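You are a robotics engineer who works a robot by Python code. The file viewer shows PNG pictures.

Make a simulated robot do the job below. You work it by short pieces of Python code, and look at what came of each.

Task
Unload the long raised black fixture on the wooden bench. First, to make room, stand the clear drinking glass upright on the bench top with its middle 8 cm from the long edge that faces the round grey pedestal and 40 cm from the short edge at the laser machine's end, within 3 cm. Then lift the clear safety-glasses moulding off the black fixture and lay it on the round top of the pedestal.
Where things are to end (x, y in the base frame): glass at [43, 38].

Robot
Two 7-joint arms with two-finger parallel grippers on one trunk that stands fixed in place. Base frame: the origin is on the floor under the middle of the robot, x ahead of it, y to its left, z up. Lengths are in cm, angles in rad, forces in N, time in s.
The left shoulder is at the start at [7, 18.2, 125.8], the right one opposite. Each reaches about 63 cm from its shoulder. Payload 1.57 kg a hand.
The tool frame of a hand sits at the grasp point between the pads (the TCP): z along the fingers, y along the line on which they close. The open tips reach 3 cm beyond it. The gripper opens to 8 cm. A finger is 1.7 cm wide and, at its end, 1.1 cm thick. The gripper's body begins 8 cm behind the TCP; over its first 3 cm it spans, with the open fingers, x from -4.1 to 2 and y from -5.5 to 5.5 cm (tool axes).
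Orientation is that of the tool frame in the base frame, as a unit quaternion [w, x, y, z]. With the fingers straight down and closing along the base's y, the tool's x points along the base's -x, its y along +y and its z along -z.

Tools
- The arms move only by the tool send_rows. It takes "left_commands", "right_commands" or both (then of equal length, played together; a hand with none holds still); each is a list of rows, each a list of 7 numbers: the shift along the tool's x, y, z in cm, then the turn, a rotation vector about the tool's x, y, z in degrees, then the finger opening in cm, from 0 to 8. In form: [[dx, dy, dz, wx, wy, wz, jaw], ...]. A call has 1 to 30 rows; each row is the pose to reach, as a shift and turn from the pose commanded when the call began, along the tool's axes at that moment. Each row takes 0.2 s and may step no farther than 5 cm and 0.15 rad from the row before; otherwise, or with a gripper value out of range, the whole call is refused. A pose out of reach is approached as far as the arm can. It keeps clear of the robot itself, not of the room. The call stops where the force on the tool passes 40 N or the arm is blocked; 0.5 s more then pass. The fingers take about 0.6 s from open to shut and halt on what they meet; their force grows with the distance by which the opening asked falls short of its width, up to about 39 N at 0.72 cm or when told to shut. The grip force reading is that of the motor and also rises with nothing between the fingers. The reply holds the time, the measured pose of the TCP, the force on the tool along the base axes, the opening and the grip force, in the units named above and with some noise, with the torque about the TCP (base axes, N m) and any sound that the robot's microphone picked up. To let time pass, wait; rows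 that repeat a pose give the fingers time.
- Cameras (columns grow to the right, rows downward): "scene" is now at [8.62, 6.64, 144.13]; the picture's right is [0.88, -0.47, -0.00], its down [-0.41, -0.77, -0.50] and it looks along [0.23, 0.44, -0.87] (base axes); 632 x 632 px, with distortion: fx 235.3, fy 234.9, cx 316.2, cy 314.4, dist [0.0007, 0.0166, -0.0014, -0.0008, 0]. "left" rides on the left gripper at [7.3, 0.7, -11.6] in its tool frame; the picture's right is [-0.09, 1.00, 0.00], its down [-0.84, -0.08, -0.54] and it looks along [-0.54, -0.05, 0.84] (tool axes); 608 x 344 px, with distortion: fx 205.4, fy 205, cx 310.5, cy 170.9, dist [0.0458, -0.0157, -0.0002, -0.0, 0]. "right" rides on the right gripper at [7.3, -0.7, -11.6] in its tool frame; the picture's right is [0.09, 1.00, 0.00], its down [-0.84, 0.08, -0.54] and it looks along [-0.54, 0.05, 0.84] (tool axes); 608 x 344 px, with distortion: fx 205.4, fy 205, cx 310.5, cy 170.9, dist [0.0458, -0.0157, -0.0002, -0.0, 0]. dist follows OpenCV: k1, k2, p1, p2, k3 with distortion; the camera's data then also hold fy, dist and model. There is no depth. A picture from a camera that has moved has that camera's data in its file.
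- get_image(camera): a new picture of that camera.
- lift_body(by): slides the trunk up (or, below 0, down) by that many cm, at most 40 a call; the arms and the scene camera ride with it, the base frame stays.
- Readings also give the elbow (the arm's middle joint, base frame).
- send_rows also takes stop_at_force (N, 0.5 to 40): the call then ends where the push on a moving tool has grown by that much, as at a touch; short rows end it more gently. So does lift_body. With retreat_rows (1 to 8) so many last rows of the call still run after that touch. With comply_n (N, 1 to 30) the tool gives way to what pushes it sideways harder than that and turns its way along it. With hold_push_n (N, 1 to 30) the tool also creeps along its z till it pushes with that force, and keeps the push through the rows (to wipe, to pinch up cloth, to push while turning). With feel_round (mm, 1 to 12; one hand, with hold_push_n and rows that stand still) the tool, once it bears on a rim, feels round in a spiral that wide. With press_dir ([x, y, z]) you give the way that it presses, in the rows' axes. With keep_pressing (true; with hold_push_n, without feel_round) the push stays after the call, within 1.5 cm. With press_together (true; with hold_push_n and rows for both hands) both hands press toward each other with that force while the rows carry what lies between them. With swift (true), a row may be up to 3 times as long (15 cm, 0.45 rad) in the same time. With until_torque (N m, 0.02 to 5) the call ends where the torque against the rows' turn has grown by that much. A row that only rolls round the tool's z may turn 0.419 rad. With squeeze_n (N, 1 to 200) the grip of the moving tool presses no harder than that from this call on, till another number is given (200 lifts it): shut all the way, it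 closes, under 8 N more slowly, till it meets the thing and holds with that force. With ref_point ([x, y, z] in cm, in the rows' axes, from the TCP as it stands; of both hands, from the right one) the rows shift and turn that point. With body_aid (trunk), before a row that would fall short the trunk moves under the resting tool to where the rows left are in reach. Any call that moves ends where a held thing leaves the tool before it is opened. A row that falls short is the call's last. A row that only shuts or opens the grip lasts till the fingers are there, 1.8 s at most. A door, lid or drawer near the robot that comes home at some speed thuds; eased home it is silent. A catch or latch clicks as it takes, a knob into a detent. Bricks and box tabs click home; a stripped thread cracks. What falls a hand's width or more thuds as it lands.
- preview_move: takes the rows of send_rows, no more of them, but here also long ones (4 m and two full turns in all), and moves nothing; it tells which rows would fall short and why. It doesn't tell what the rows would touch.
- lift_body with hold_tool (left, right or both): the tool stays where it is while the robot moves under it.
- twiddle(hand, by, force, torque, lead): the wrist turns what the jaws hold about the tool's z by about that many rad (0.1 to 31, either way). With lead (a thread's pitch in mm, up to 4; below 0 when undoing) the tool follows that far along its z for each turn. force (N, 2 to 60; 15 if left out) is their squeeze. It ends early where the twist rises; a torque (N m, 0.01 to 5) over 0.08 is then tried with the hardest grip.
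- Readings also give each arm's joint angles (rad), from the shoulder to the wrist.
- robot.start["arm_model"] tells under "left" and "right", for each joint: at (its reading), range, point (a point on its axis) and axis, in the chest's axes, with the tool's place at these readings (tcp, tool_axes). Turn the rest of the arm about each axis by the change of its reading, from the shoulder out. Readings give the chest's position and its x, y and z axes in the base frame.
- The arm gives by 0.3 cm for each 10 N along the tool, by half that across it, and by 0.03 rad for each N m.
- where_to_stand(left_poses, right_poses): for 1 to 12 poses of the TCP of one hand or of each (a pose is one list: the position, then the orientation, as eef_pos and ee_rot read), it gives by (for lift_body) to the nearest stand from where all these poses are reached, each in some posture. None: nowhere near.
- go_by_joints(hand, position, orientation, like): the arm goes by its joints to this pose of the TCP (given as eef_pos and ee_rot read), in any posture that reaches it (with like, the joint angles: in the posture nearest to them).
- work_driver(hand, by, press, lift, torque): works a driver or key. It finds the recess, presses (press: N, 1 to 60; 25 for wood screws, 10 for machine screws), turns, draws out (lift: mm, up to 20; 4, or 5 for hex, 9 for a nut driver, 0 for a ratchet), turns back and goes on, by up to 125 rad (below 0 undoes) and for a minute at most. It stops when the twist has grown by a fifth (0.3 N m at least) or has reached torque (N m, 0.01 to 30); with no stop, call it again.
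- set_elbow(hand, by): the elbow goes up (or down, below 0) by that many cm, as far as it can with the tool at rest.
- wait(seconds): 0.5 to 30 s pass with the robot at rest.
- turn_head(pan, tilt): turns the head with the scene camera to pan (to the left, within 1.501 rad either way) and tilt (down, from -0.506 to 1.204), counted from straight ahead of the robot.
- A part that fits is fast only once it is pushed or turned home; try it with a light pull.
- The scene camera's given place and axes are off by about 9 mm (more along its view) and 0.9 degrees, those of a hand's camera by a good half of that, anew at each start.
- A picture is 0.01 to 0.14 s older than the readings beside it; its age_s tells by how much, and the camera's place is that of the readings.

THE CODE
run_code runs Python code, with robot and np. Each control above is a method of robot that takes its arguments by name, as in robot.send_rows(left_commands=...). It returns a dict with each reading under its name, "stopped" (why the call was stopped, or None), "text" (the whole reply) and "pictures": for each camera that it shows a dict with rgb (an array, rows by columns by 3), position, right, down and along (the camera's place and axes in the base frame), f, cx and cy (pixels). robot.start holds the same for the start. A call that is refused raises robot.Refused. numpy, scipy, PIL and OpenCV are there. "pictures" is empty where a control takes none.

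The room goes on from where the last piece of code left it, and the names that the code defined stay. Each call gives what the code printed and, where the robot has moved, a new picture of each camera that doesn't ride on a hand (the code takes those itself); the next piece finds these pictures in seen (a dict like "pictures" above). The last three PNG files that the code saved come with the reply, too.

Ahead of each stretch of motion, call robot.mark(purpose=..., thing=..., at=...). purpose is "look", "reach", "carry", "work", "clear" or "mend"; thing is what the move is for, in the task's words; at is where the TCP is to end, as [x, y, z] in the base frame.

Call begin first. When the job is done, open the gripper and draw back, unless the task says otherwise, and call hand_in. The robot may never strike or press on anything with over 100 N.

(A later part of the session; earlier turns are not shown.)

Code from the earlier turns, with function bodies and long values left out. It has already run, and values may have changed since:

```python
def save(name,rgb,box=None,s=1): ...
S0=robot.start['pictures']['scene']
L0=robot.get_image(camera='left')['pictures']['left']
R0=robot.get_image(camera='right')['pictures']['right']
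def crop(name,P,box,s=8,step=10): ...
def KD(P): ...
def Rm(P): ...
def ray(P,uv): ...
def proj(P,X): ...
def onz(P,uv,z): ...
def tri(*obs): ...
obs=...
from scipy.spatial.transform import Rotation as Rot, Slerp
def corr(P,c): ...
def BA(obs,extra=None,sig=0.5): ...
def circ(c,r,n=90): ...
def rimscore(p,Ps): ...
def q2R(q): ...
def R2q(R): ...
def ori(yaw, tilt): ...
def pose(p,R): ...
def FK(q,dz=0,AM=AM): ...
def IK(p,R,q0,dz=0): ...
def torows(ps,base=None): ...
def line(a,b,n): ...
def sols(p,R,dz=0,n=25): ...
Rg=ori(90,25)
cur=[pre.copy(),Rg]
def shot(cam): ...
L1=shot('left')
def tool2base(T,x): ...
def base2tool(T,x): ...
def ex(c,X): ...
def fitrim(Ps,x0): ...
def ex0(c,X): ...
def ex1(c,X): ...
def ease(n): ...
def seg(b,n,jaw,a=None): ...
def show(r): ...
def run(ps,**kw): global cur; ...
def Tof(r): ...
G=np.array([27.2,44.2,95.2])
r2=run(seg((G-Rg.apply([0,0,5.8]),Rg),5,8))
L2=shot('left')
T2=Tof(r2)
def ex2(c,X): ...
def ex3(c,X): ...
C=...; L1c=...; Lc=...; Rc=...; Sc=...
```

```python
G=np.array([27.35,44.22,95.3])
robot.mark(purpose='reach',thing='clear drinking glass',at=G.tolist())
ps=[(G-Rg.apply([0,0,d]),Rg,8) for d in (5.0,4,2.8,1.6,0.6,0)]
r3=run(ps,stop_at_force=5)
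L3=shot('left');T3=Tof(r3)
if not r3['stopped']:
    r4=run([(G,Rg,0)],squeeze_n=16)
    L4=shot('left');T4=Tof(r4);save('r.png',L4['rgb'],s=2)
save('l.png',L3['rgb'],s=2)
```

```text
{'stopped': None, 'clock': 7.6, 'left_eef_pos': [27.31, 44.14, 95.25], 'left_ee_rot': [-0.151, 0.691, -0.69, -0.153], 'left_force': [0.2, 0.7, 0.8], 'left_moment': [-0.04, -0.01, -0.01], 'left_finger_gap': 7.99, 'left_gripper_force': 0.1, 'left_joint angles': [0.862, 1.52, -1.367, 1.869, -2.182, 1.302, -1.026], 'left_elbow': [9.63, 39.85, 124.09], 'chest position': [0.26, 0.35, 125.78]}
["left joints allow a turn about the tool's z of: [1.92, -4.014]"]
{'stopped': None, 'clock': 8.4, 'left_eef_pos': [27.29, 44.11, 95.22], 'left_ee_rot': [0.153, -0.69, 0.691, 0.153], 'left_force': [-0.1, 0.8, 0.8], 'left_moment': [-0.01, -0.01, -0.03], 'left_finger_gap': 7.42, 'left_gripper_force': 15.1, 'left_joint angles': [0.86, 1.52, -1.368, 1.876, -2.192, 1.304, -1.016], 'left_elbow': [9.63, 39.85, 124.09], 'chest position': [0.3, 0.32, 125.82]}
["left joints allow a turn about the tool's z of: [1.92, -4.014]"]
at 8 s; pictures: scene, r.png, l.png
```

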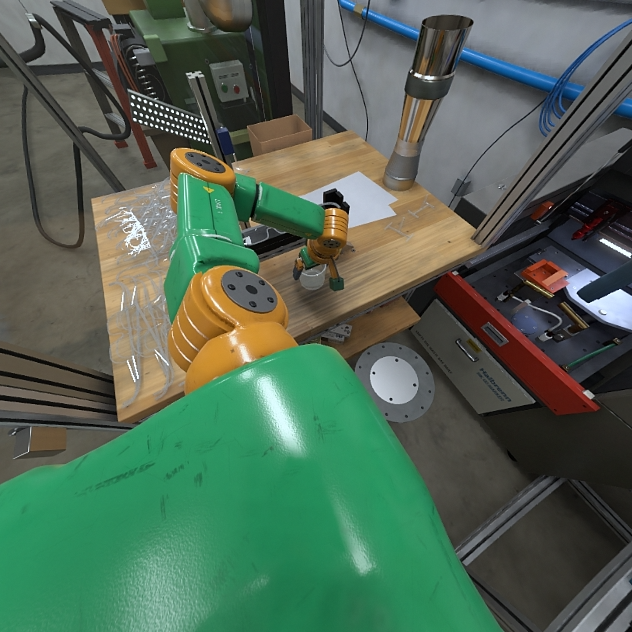

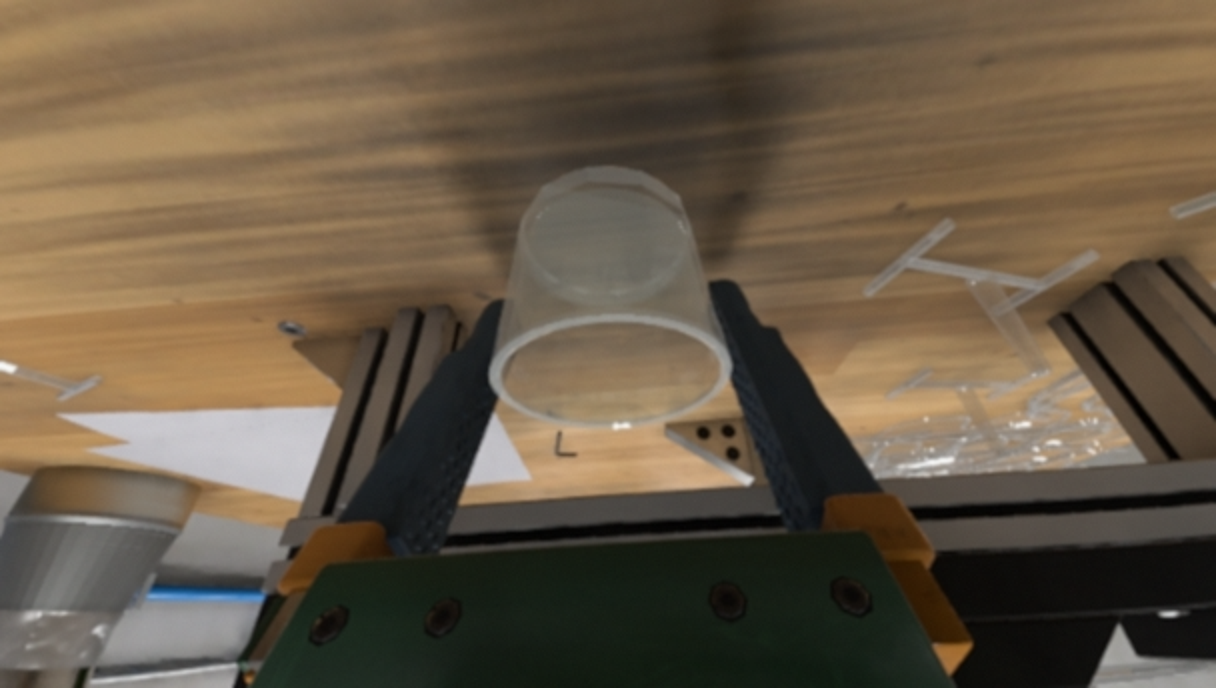

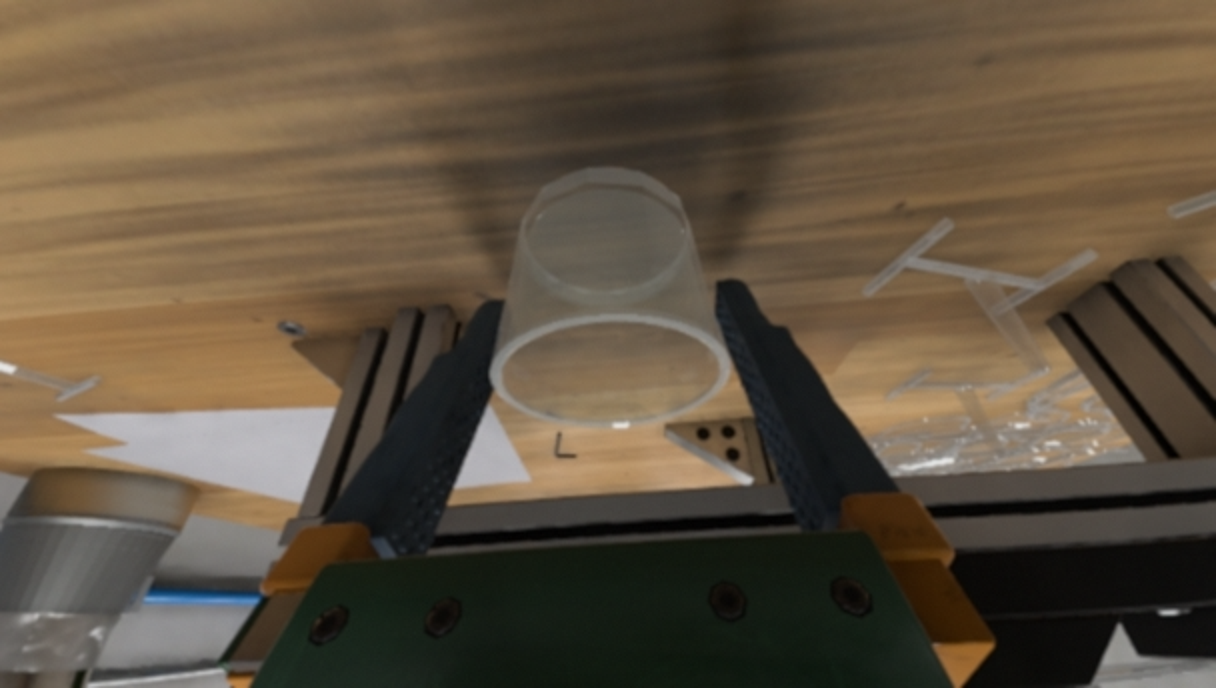

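```python
from scipy.interpolate import PchipInterpolator, CubicSpline
def path(keys,n,jaw,a=None):
    a=a or cur;K=[a]+keys
    P=np.array([k[0] for k in K],float)
    s=np.r_[0,np.cumsum(np.linalg.norm(np.diff(P,axis=0),axis=1))];s/=s[-1]
    f=PchipInterpolator(s,P);rv=PchipInterpolator(s,np.array([(k[1]*a[1].inv()).as_rotvec() for k in K]))
    J=PchipInterpolator(s,jaw if np.ndim(jaw) else [jaw]*len(K))
    return [(f(t),Rot.from_rotvec(rv(t))*a[1],float(np.clip(J(t),0,8))) for t in ease(n)]
def steps(ps):
    q=[cur]+ps
    return max(np.linalg.norm(np.array(a[0])-b[0]) for a,b in zip(q,q[1:])),max((a[1].inv()*b[1]).magnitude() for a,b in zip(q,q[1:]))
print('leg',tri((Sc,(335,235.5)),(Lc,(423.5,153.5)),(Rc,(537,116))))
print([onz(L1c,uv,90.2).round(1) for uv in[(63,111),(47,122),(129,145),(111,153)]])
Rp=ori(78,25)
carry=path([(G+[0,-0.3,1.5],Rg),([30,41.3,98.6],ori(88,25)),([37,38.8,98.6],ori(82,25)),([42.6,38.35,97.2],Rp),([43.15,38.35,96.2],Rp)],13,0)
print(steps(carry));print(robot.preview_move(left_commands=torows(carry+[([43.15,38.35,94.8],Rp,0)]))['text'])
```

```text
leg (array([36.21, 47.63, 99.17]), [[0.2, -0.1], [0.0, -0.2], [-0.1, -0.1]])
[array([59.3, 43.3, 90.2]), array([63.4, 44.8, 90.2]), array([56.6, 50.9, 90.2]), array([61.1, 52.4, 90.2])]
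(np.float64(2.0203794102191726), 0.02953936736756456)
every row is in reach
at 8 s; pictures: scene
```

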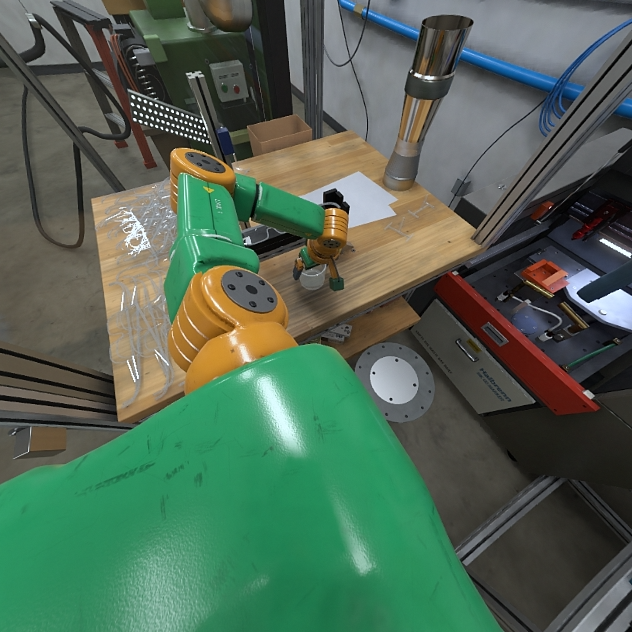

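```python
robot.mark(purpose='carry',thing='clear drinking glass',at=[43.15,38.35,95.3])
r5=run(carry)
L5=shot('left');T5=Tof(r5);save('l.png',L5['rgb'],s=2)
R5=shot('right');save('r.png',R5['rgb'],s=2)
```

```text
{'stopped': None, 'clock': 11.5, 'left_eef_pos': [43.26, 38.27, 96.04], 'left_ee_rot': [0.168, -0.614, 0.759, 0.136], 'left_force': [1.0, -0.5, -2.8], 'left_moment': [0.0, -0.01, 0.03], 'left_finger_gap': 7.42, 'left_gripper_force': 14.8, 'left_joint angles': [1.105, 0.86, -1.267, 1.196, -2.265, 1.464, -1.412], 'left_elbow': [21.45, 33.37, 119.13], 'chest position': [0.4, 0.27, 125.63]}
["left joints allow a turn about the tool's z of: [1.571, -4.712]"]
at 11 s; pictures: scene, l.png, r.png
```

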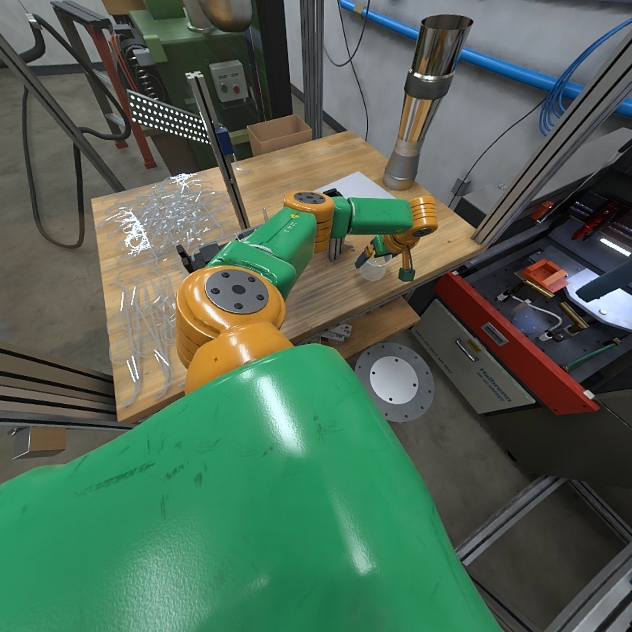

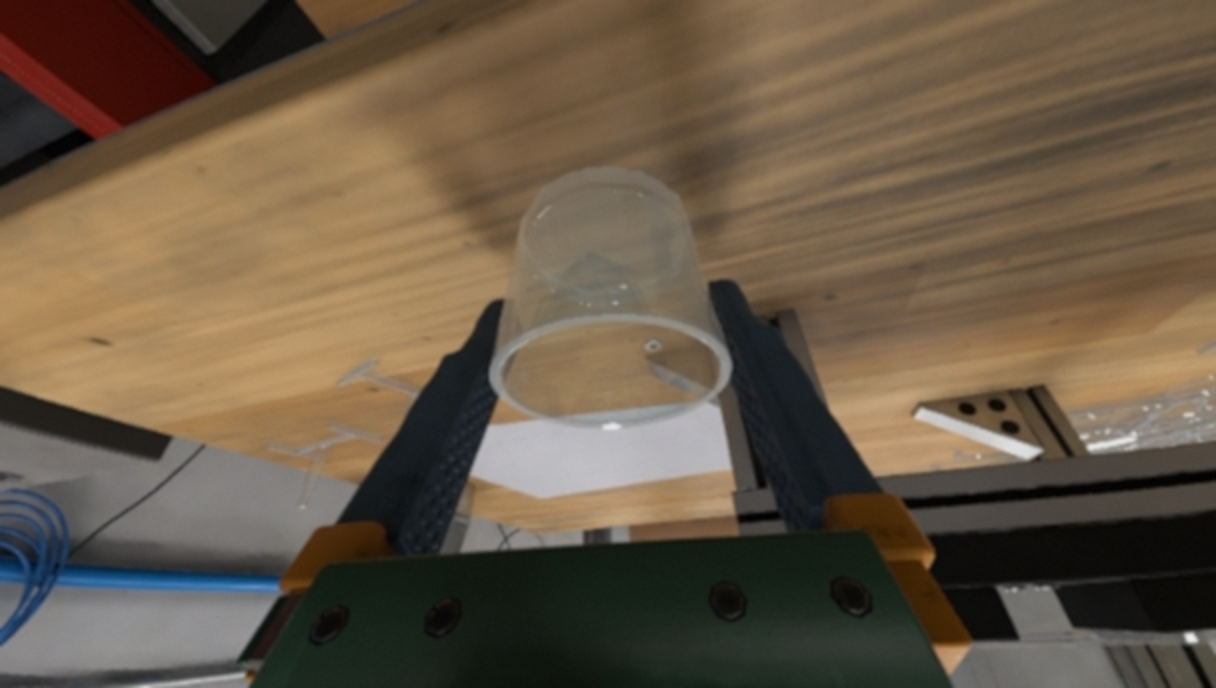

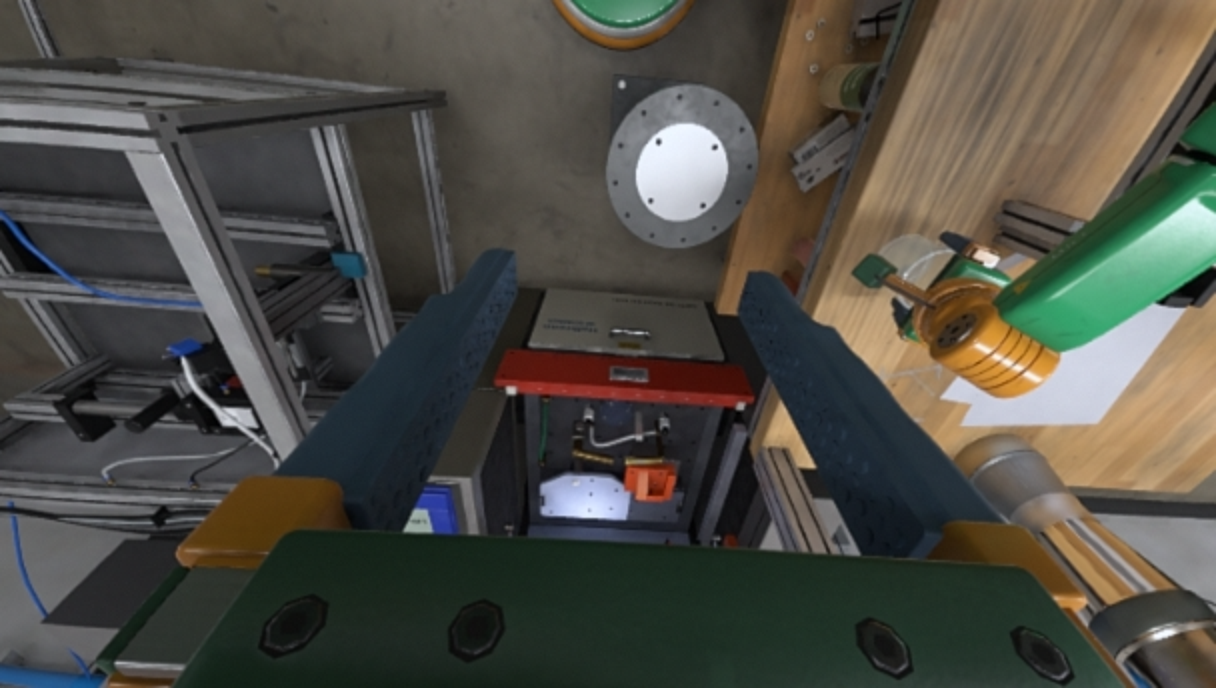

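```python
L5c=corr(L5,C)
print([onz(L5c,uv,89.7).round(1) for uv in[(2,110),(130,54),(255,1),(2,193),(84,218)]])
r6=run([([43.1,38.45,z],Rp,0) for z in (95.9,95.65,95.45,95.3,95.2)],stop_at_force=3.5)
L6=shot('left');save('l.png',L6['rgb'],s=2)
```

```text
[array([64.9, 30.8, 89.7]), array([51.9, 30.7, 89.7]), array([43.2, 30.6, 89.7]), array([83.1, 38.5, 89.7]), array([83.7, 47.9, 89.7])]
{'stopped': None, 'clock': 12.7, 'left_eef_pos': [43.2, 38.43, 95.2], 'left_ee_rot': [0.168, -0.614, 0.759, 0.136], 'left_force': [1.8, 0.1, 1.1], 'left_moment': [-0.04, -0.02, -0.02], 'left_finger_gap': 7.42, 'left_gripper_force': 14.3, 'left_joint angles': [1.087, 0.846, -1.272, 1.164, -2.272, 1.433, -1.414], 'left_elbow': [21.48, 33.35, 118.99], 'chest position': [0.39, 0.25, 125.63]}
["left joints allow a turn about the tool's z of: [1.571, -4.712]"]
at 13 s; pictures: scene, l.png
```

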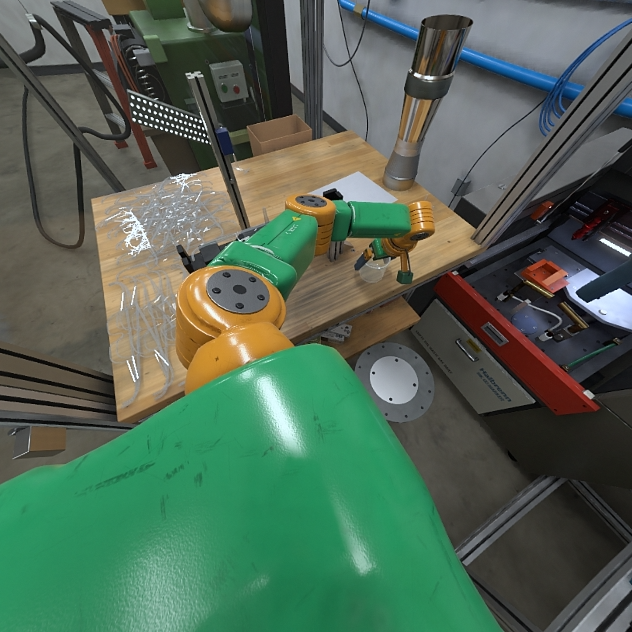

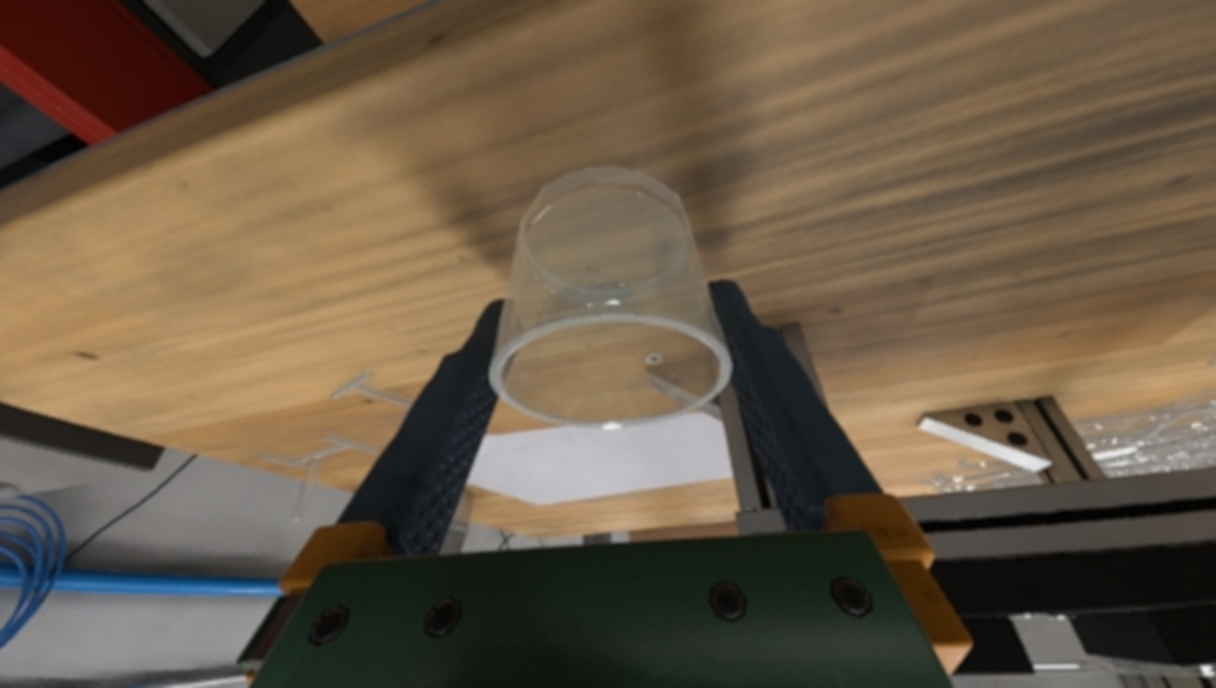

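```python
P0=cur[0].copy()
print('post',tri((Sc,(232.2,180.5)),(Lc,(602.5,64))))
for tilt in (0,8):
    Rs=ori(90,tilt)
    way=[(P0-Rp.apply([0,0,6.5]),Rp),([38,37,108],ori(82,20)),([26,42,112.5],ori(88,tilt+4)),([20.35,48,112],Rs),([20.35,52.3,109.6],Rs),([20.35,52,114],Rs),([28,43,114],Rs),([38,25,109],Rs),([39.4,14,98],Rs),([39.4,14,88],Rs)]
    print(tilt,robot.preview_move(left_commands=torows([(p,R,8) for p,R in way]))['text'])
    q=np.array(r6['left_joint angles']);a=cur
    for b in way:
        for p,R in line(a,b,4): q,e=IK(p,R,q)
        print('  ',np.round(b[0],1),q.round(2),round(e,2),'elbow',FK(q)[2][3].round(1));a=b
```

```text
post (array([ 17.21,  62.6 , 111.4 ]), [[0.4, -0.2], [0.3, -0.8]])
0 every row is in reach
   [ 42.5  35.8 101.1] [ 1.19  0.89 -1.24  1.38 -2.23  1.66 -1.35] 0.0 elbow [ 21.6  33.9 120.9]
   [ 38  37 108] [ 1.3   1.11 -1.12  1.62 -2.03  1.88 -1.33] 0.0 elbow [ 18.4  36.9 123.7]
   [ 26.   42.  112.5] [ 1.34  1.69 -1.02  1.76 -1.55  1.88 -1.54] 0.0 elbow [  6.7  40.1 127.1]
   [ 20.4  48.  112. ] [ 1.34  1.88 -1.1   1.53 -1.51  1.82 -1.9 ] 0.0 elbow [  2.6  39.6 127.9]
   [ 20.4  52.3 109.6] [ 1.3   1.79 -1.16  1.23 -1.57  1.73 -2.12] 0.0 elbow [  4.6  39.9 127.4]
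   [ 20.4  52.  114. ] [ 1.35  1.73 -0.93  1.17 -1.71  1.97 -2.14] 0.0 elbow [  5.8  40.  127.5]
   [ 28  43 114] [ 1.36  1.54 -0.93  1.5  -1.61  2.   -1.62] 0.0 elbow [  9.8  39.9 126.6]
   [ 38  25 109] [ 1.34  0.94 -1.06  1.64 -1.69  1.91 -0.93] 0.0 elbow [ 21.4  34.7 123.6]
   [39.4 14.  98. ] [ 1.13  0.58 -1.23  1.54 -1.94  1.65 -0.69] 0.0 elbow [ 25.   28.3 118.3]
   [39.4 14.  88. ] [ 0.95  0.47 -1.32  1.25 -2.08  1.35 -0.8 ] 0.0 elbow [ 24.   26.1 114.4]
8 every row is in reach
   [ 42.5  35.8 101.1] [ 1.19  0.89 -1.24  1.38 -2.23  1.66 -1.35] 0.0 elbow [ 21.6  33.9 120.9]
   [ 38  37 108] [ 1.3   1.11 -1.12  1.62 -2.03  1.88 -1.33] 0.0 elbow [ 18.4  36.9 123.7]
   [ 26.   42.  112.5] [ 1.34  1.69 -1.03  1.91 -1.65  1.89 -1.43] 0.0 elbow [  6.6  40.1 127.1]
   [ 20.4  48.  112. ] [ 1.35  1.94 -1.13  1.72 -1.6   1.77 -1.79] 0.0 elbow [  1.5  39.3 128. ]
   [ 20.4  52.3 109.6] [ 1.33  1.88 -1.22  1.47 -1.64  1.64 -1.98] 0.0 elbow [  2.8  39.6 127.7]
   [ 20.4  52.  114. ] [ 1.34  1.83 -1.    1.42 -1.7   1.87 -2.01] 0.0 elbow [  3.7  39.8 127.8]
   [ 28  43 114] [ 1.37  1.56 -0.95  1.66 -1.68  1.99 -1.52] 0.0 elbow [  9.4  40.  126.7]
   [ 38  25 109] [ 1.36  0.87 -1.09  1.68 -1.79  1.99 -0.86] 0.0 elbow [ 22.5  33.6 123.6]
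   [39.4 14.  98. ] [ 1.16  0.48 -1.27  1.5  -2.03  1.75 -0.63] 0.0 elbow [ 26.   26.3 118.2]
   [39.4 14.  88. ] [ 0.98  0.37 -1.37  1.2  -2.17  1.45 -0.73] 0.0 elbow [ 24.8  24.  114.4]
at 13 s; pictures: scene
```

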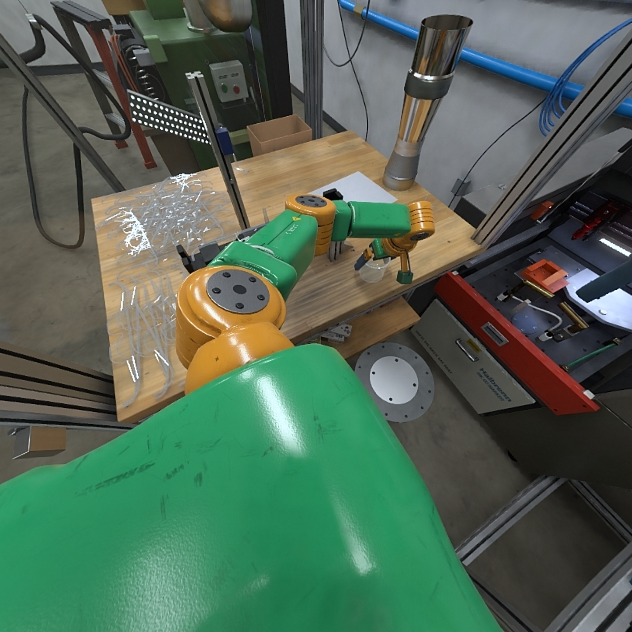

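```python
back=P0-Rp.apply([0,0,6.5])
robot.mark(purpose='clear',thing='clear drinking glass',at=back.tolist())
r7=run([(P0,Rp,8)]+[(P0-Rp.apply([0,0,d]),Rp,8) for d in (0.4,1.3,2.7,4.5,6.5)])
L7=shot('left');T7=Tof(r7);save('a.png',L7['rgb'],s=2)
if not r7['stopped']:
    Rs=ori(90,0)
    robot.mark(purpose='reach',thing='clear safety-glasses moulding',at=[20.35,52.3,109.6])
    ps=path([([37.5,36.5,107.5],ori(82,17)),([26,42.3,112],ori(88,4)),([20.35,48.5,112],Rs)],12,[8,6.8,4.2,3.5])
    print(steps(ps))
    r8=run(ps);L8=shot('left');T8=Tof(r8);save('l.png',L8['rgb'],s=2.5)
```

```text
{'stopped': None, 'clock': 14.6, 'left_eef_pos': [42.55, 35.79, 101.04], 'left_ee_rot': [0.168, -0.614, 0.76, 0.135], 'left_force': [0.0, 0.9, 0.4], 'left_moment': [0.0, 0.01, 0.0], 'left_finger_gap': 7.99, 'left_gripper_force': 0.0, 'left_joint angles': [1.196, 0.902, -1.241, 1.405, -2.225, 1.667, -1.337], 'left_elbow': [21.33, 34.16, 120.83], 'chest position': [0.21, 0.21, 125.78]}
["left joints allow a turn about the tool's z of: [1.745, -4.712]"]
(np.float64(3.353978696178584), 0.06332140293171429)
{'stopped': None, 'clock': 17.5, 'left_eef_pos': [20.3, 48.38, 111.95], 'left_ee_rot': [0.0, 0.707, -0.707, 0.001], 'left_force': [1.1, -0.3, -0.1], 'left_moment': [0.05, -0.02, 0.0], 'left_finger_gap': 3.62, 'left_gripper_force': 0.0, 'left_joint angles': [1.328, 1.887, -1.091, 1.524, -1.506, 1.817, -1.908], 'left_elbow': [2.72, 39.61, 127.76], 'chest position': [0.13, 0.32, 125.77]}
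["left joints allow a turn about the tool's z of: [1.047, -4.887]"]
at 17 s; pictures: scene, a.png, l.png
```

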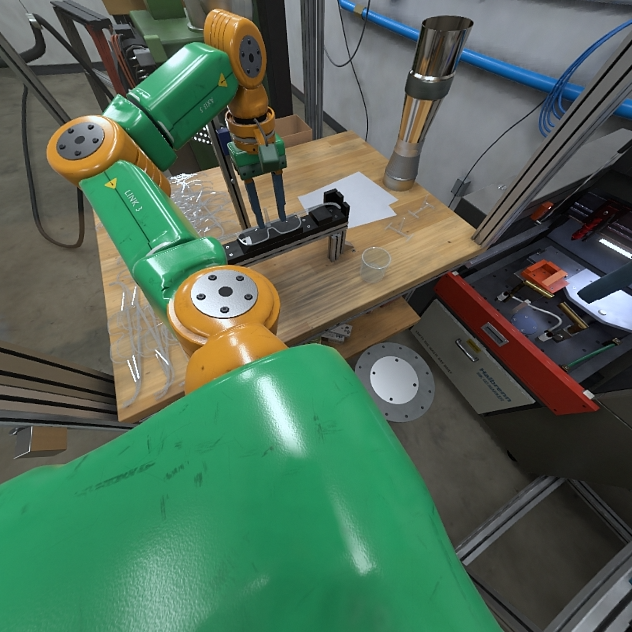

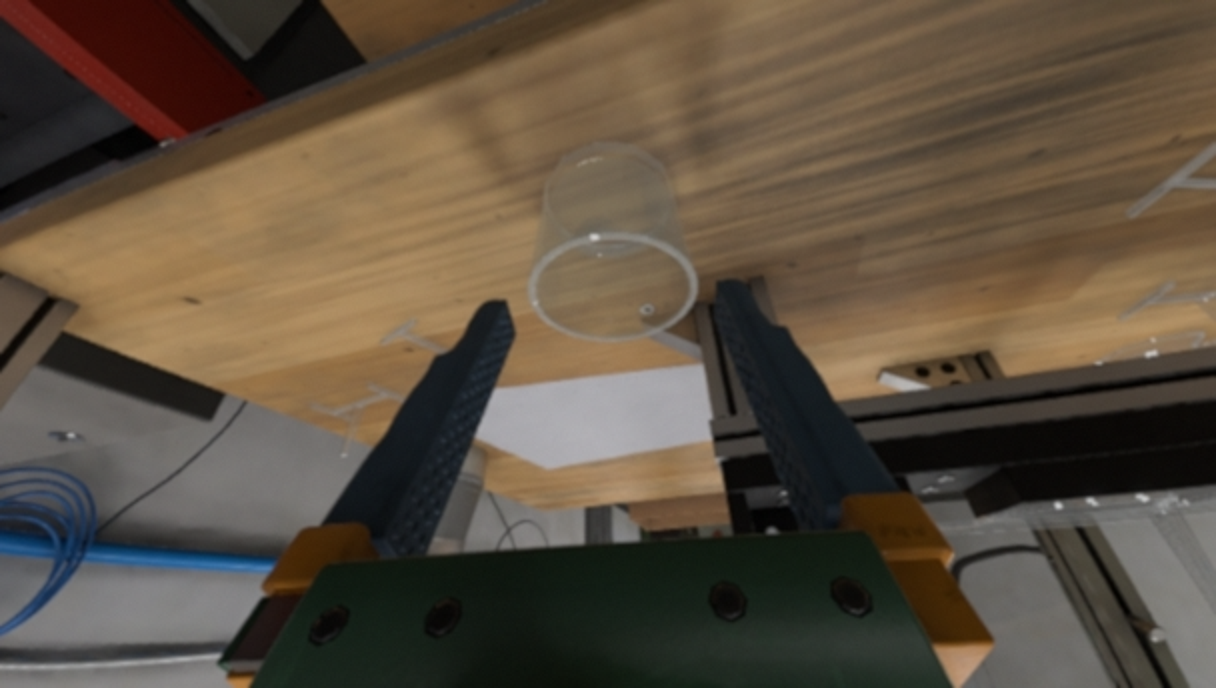

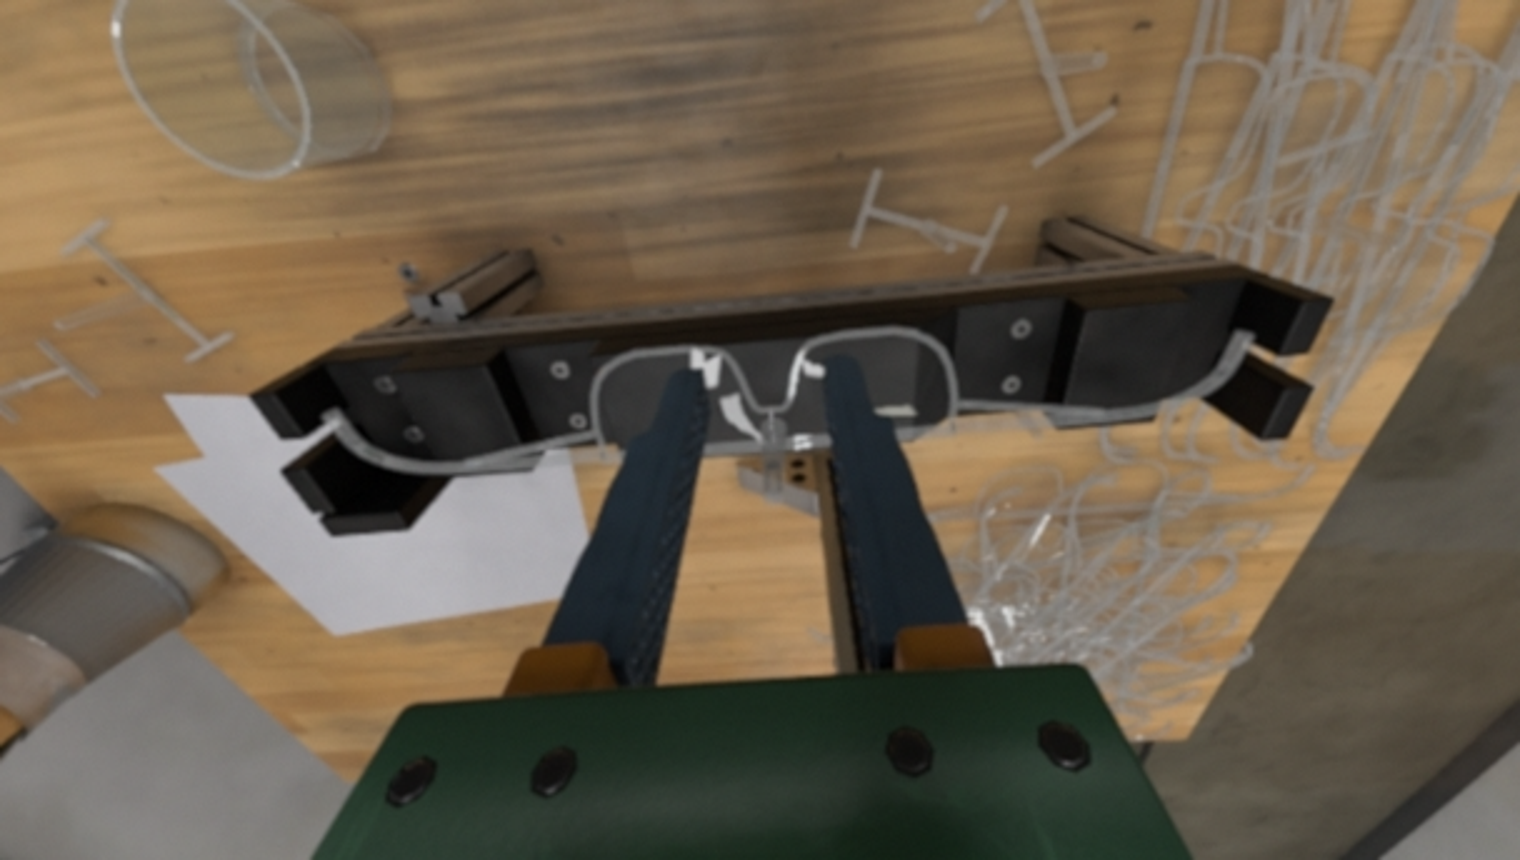

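```python
crop('a.png',L8,(210,115,420,215),6)
crop('l.png',L8,(90,85,250,225),7)
crop('r.png',L7,(440,220,608,320),7)
```

```text
at 17 s; pictures: a.png, l.png, r.png
```

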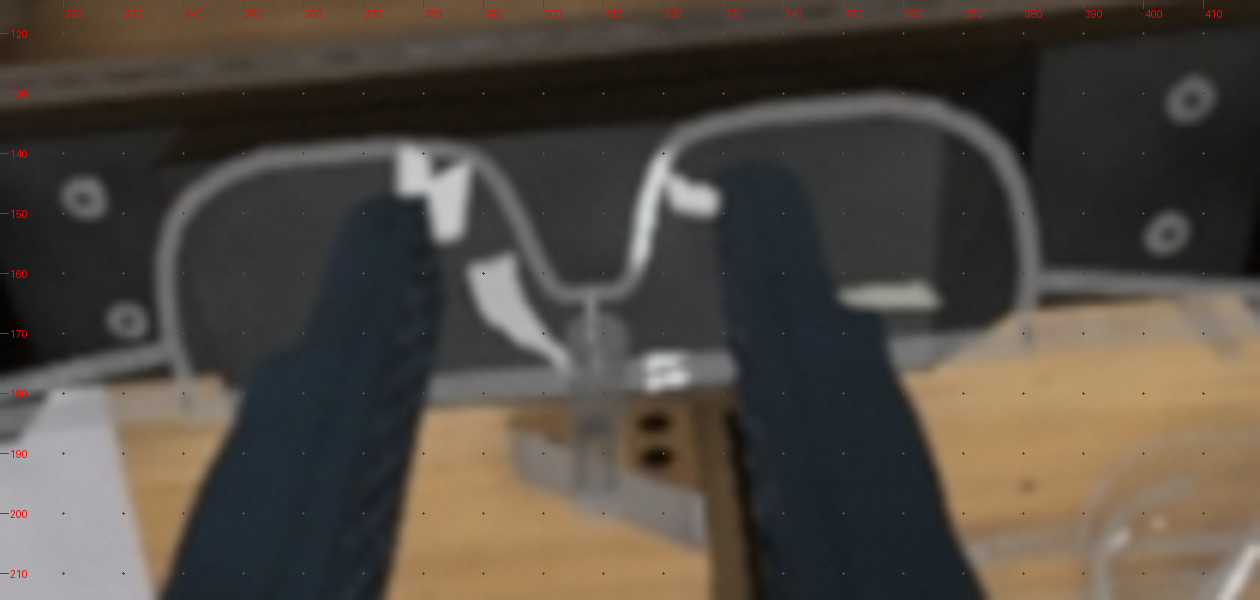

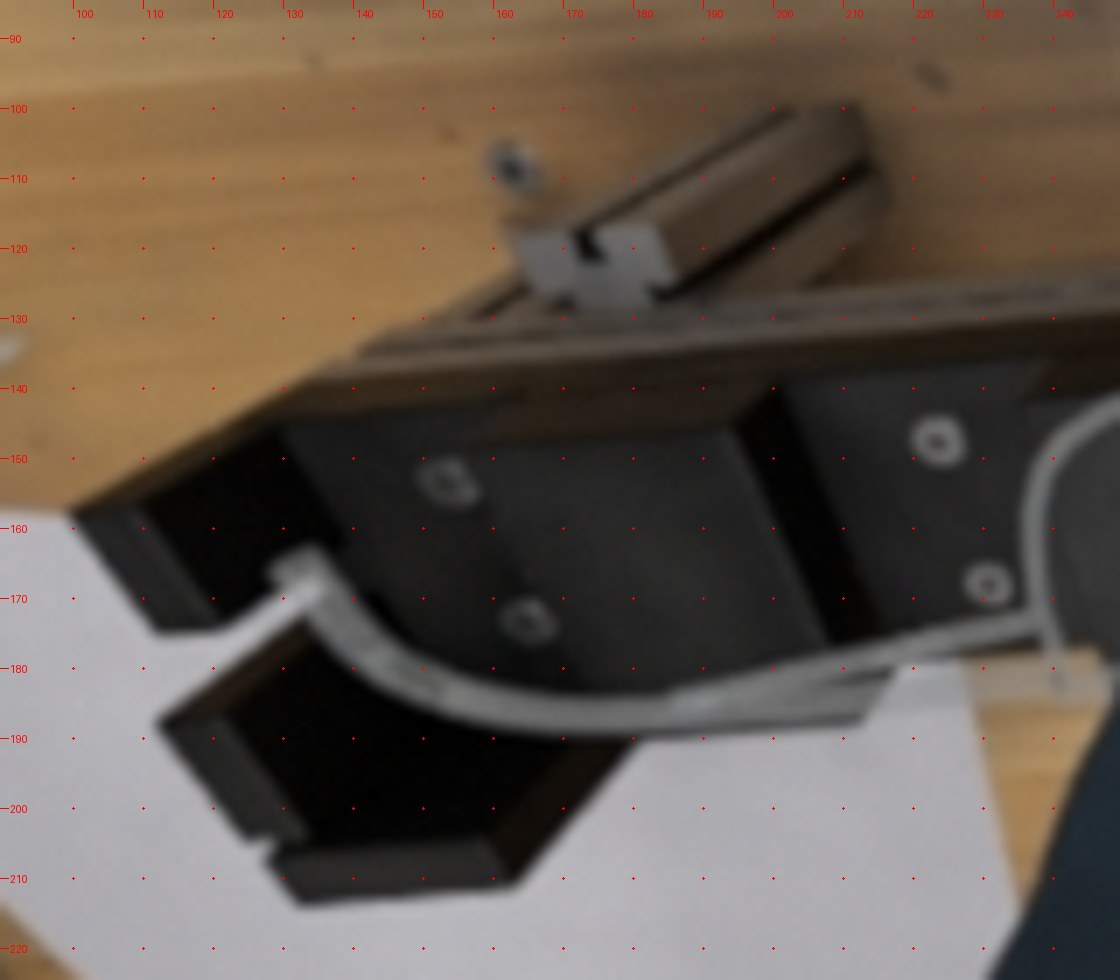

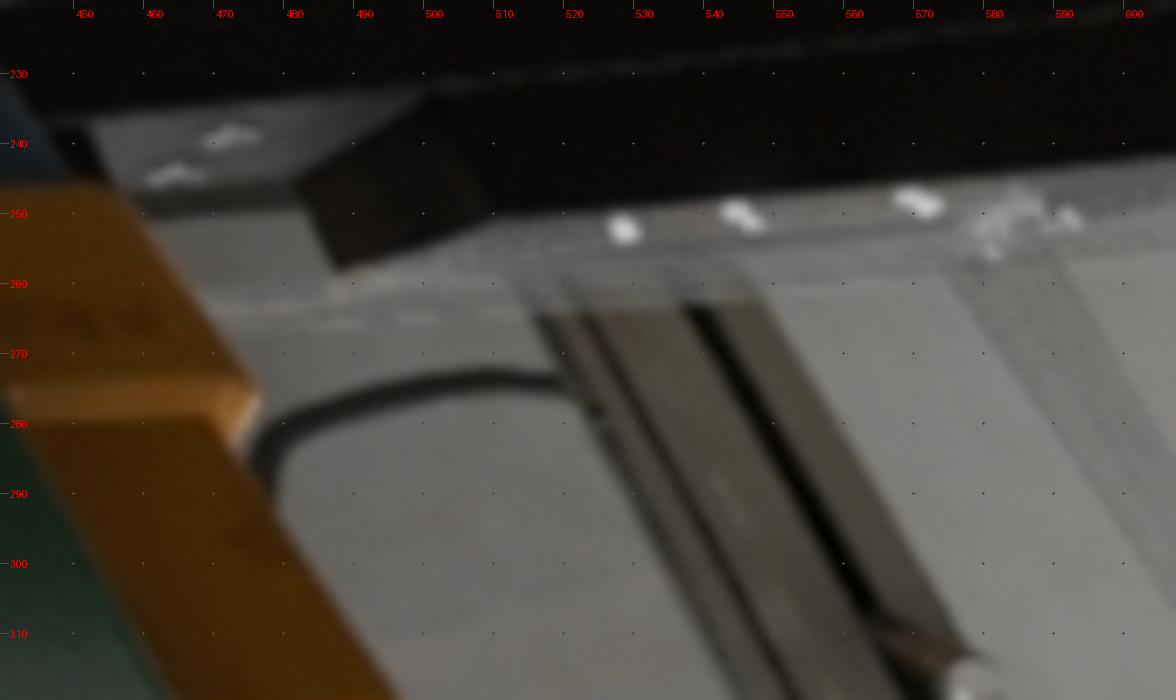

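```python
for k,uv in dict(screw1=(223.5,147.4),screw2=(230.7,168),screw3=(153.5,153.3),screw4=(165,173.2),screw5=(407.8,131),screw6=(403.9,153.3),bscrew=(162.7,108.3),k4=(222.5,95.3)).items(): obs[k].append((L8,uv))
obs['knot']+= [(L7,(95.5,150)),(L5,(49.5,170.5))]
obs['bscrew']+=[(L7,(323,154.7)),(L5,(326.3,172.7))]
obs['stop']=[(L8,(132,214)),(S0,(335,188))]
obs['nose']=[(S0,(270.3,227)),(L0,(482.5,85.5)),(L8,(308,163.4)),(L1,(365,216))]
obs['stip']=[(S0,(264.3,208)),(L0,(508.5,91.8)),(L1,(370.3,257.2)),(L8,(308.8,197.7))]
obs['sroot'].append((L8,(309,170.5)))
for e_ in (ex3,ex2):
    C,X,SD,s=BA(obs,e_,0.5)
    print(C,s.cost)
    for k in('stip','sroot','nose','stop','ttip','screw1','knot2'): print(k,X[k].round(2),base2tool(T8,X[k]).round(2),[ (proj(corr(P,C),X[k])[0]-uv).round(1).tolist() for P,uv in obs[k]])
    print('ped',np.mean([X['h%d'%i] for i in(1,2,3,4)],0),SD['h1'])
```

```text
[[ 0.342 -0.046  1.083 -0.004 -0.004  0.006]
 [ 0.451 -0.196 -0.418  0.003 -0.003  0.009]
 [-0.259  0.495  0.554 -0.001 -0.004  0.005]] 36.619803030316575
stip [ 20.5   52.19 110.19] [-3.81 -0.2   1.76] [[0.2, -0.2], [-0.2, 0.3], [0.5, -0.3], [-0.0, 0.3]]
sroot [ 20.43  52.12 105.89] [-3.75 -0.12  6.06] [[0.1, 0.0], [-0.3, -0.2], [-1.3, 0.5], [0.7, -0.1]]
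nose [ 20.45  51.41 105.64] [-3.04 -0.14  6.3 ] [[-0.8, 0.2], [-0.2, 1.1], [0.9, -0.1], [-0.6, 0.2]]
stop [ 40.    54.94 107.15] [ -6.56 -19.69   4.82] [[-0.0, 0.0], [-0.0, 0.0]]
ttip [ 38.25  49.66 105.62] [ -1.28 -17.95   6.35] [[0.4, 0.1], [0.0, -0.3], [0.1, 0.2]]
screw1 [ 29.48  49.65 103.73] [-1.28 -9.17  8.23] [[-0.1, -0.0], [0.2, -0.2], [-0.2, 0.3], [0.2, -0.5], [-0.0, 0.1]]
knot2 [20.24 54.4  90.18] [-6.05  0.09 21.76] [[0.2, -0.1], [0.3, -0.1], [-0.1, -0.3]]
ped [39.266 12.399 68.036] [0.227 0.16  0.736]
[[ 0.342  0.015  1.318 -0.004 -0.004  0.005]
 [ 0.468 -0.355 -0.258  0.002 -0.003  0.008]
 [-0.208  0.365  0.753 -0.001 -0.004  0.004]] 42.66443119149254
stip [ 20.48  52.15 110.01] [-3.77 -0.18  1.94] [[0.2, -0.2], [-0.3, 0.3], [0.6, -0.4], [-0.0, 0.4]]
sroot [ 20.41  52.07 105.73] [-3.7  -0.1   6.21] [[0.1, 0.0], [-0.3, -0.2], [-1.1, 0.4], [0.8, -0.1]]
nose [ 20.44  51.37 105.49] [-3.   -0.13  6.46] [[-0.8, 0.2], [-0.2, 1.2], [0.8, -0.0], [-0.5, 0.1]]
stop [ 39.91  54.88 107.02] [ -6.5  -19.6    4.95] [[-0.0, 0.0], [-0.0, 0.1]]
ttip [ 38.2   49.63 105.48] [ -1.26 -17.9    6.5 ] [[0.4, 0.1], [0.0, -0.4], [0.1, 0.1]]
screw1 [ 29.44  49.62 103.58] [-1.25 -9.13  8.38] [[-0.1, -0.0], [0.2, -0.2], [-0.3, 0.2], [0.2, -0.6], [-0.1, 0.2]]
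knot2 [20.23 54.38 90.06] [-6.03  0.1  21.89] [[0.2, -0.2], [0.3, -0.0], [-0.1, -0.5]]
ped [39.213 12.437 68.139] [0.225 0.158 0.728]
at 17 s; pictures: none, as the robot has not moved
```

```python
GS=np.array([20.5,52.22,109.7])
robot.mark(purpose='reach',thing='clear safety-glasses moulding',at=GS.tolist())
r9=run(path([([20.48,51.3,111.1],Rs),(GS,Rs)],6,3.5))
L9=shot('left');save('a.png',L9['rgb'],s=2)
if not r9['stopped'] and np.linalg.norm(r9['left_force'])<4:
    r10=run([(GS,Rs,0)],squeeze_n=22)
    L10=shot('left');T10=Tof(r10);save('l.png',L10['rgb'],s=2.5)
    S10=shot('scene');crop('r.png',S10,(200,150,360,270),6)
```

```text
{'stopped': None, 'clock': 19.1, 'left_eef_pos': [20.39, 52.16, 109.61], 'left_ee_rot': [0.0, 0.707, -0.707, 0.001], 'left_force': [0.5, -0.6, 0.1], 'left_moment': [-0.01, 0.01, 0.0], 'left_finger_gap': 3.62, 'left_gripper_force': 0.0, 'left_joint angles': [1.278, 1.812, -1.141, 1.264, -1.548, 1.724, -2.103], 'left_elbow': [4.17, 39.77, 127.61], 'chest position': [0.14, 0.34, 125.77]}
["left joints allow a turn about the tool's z of: [0.873, -5.061]"]
{'stopped': None, 'clock': 20.6, 'left_eef_pos': [20.44, 52.22, 109.6], 'left_ee_rot': [0.0, -0.707, 0.707, 0.0], 'left_force': [-0.3, -1.1, 0.2], 'left_moment': [0.01, 0.0, 0.01], 'left_finger_gap': 0.85, 'left_gripper_force': 25.6, 'left_joint angles': [1.274, 1.812, -1.141, 1.269, -1.548, 1.724, -2.096], 'left_elbow': [4.17, 39.77, 127.61], 'chest position': [0.14, 0.35, 125.77]}
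["left joints allow a turn about the tool's z of: [0.873, -5.061]"]
at 21 s; pictures: scene, a.png, l.png, r.png
```

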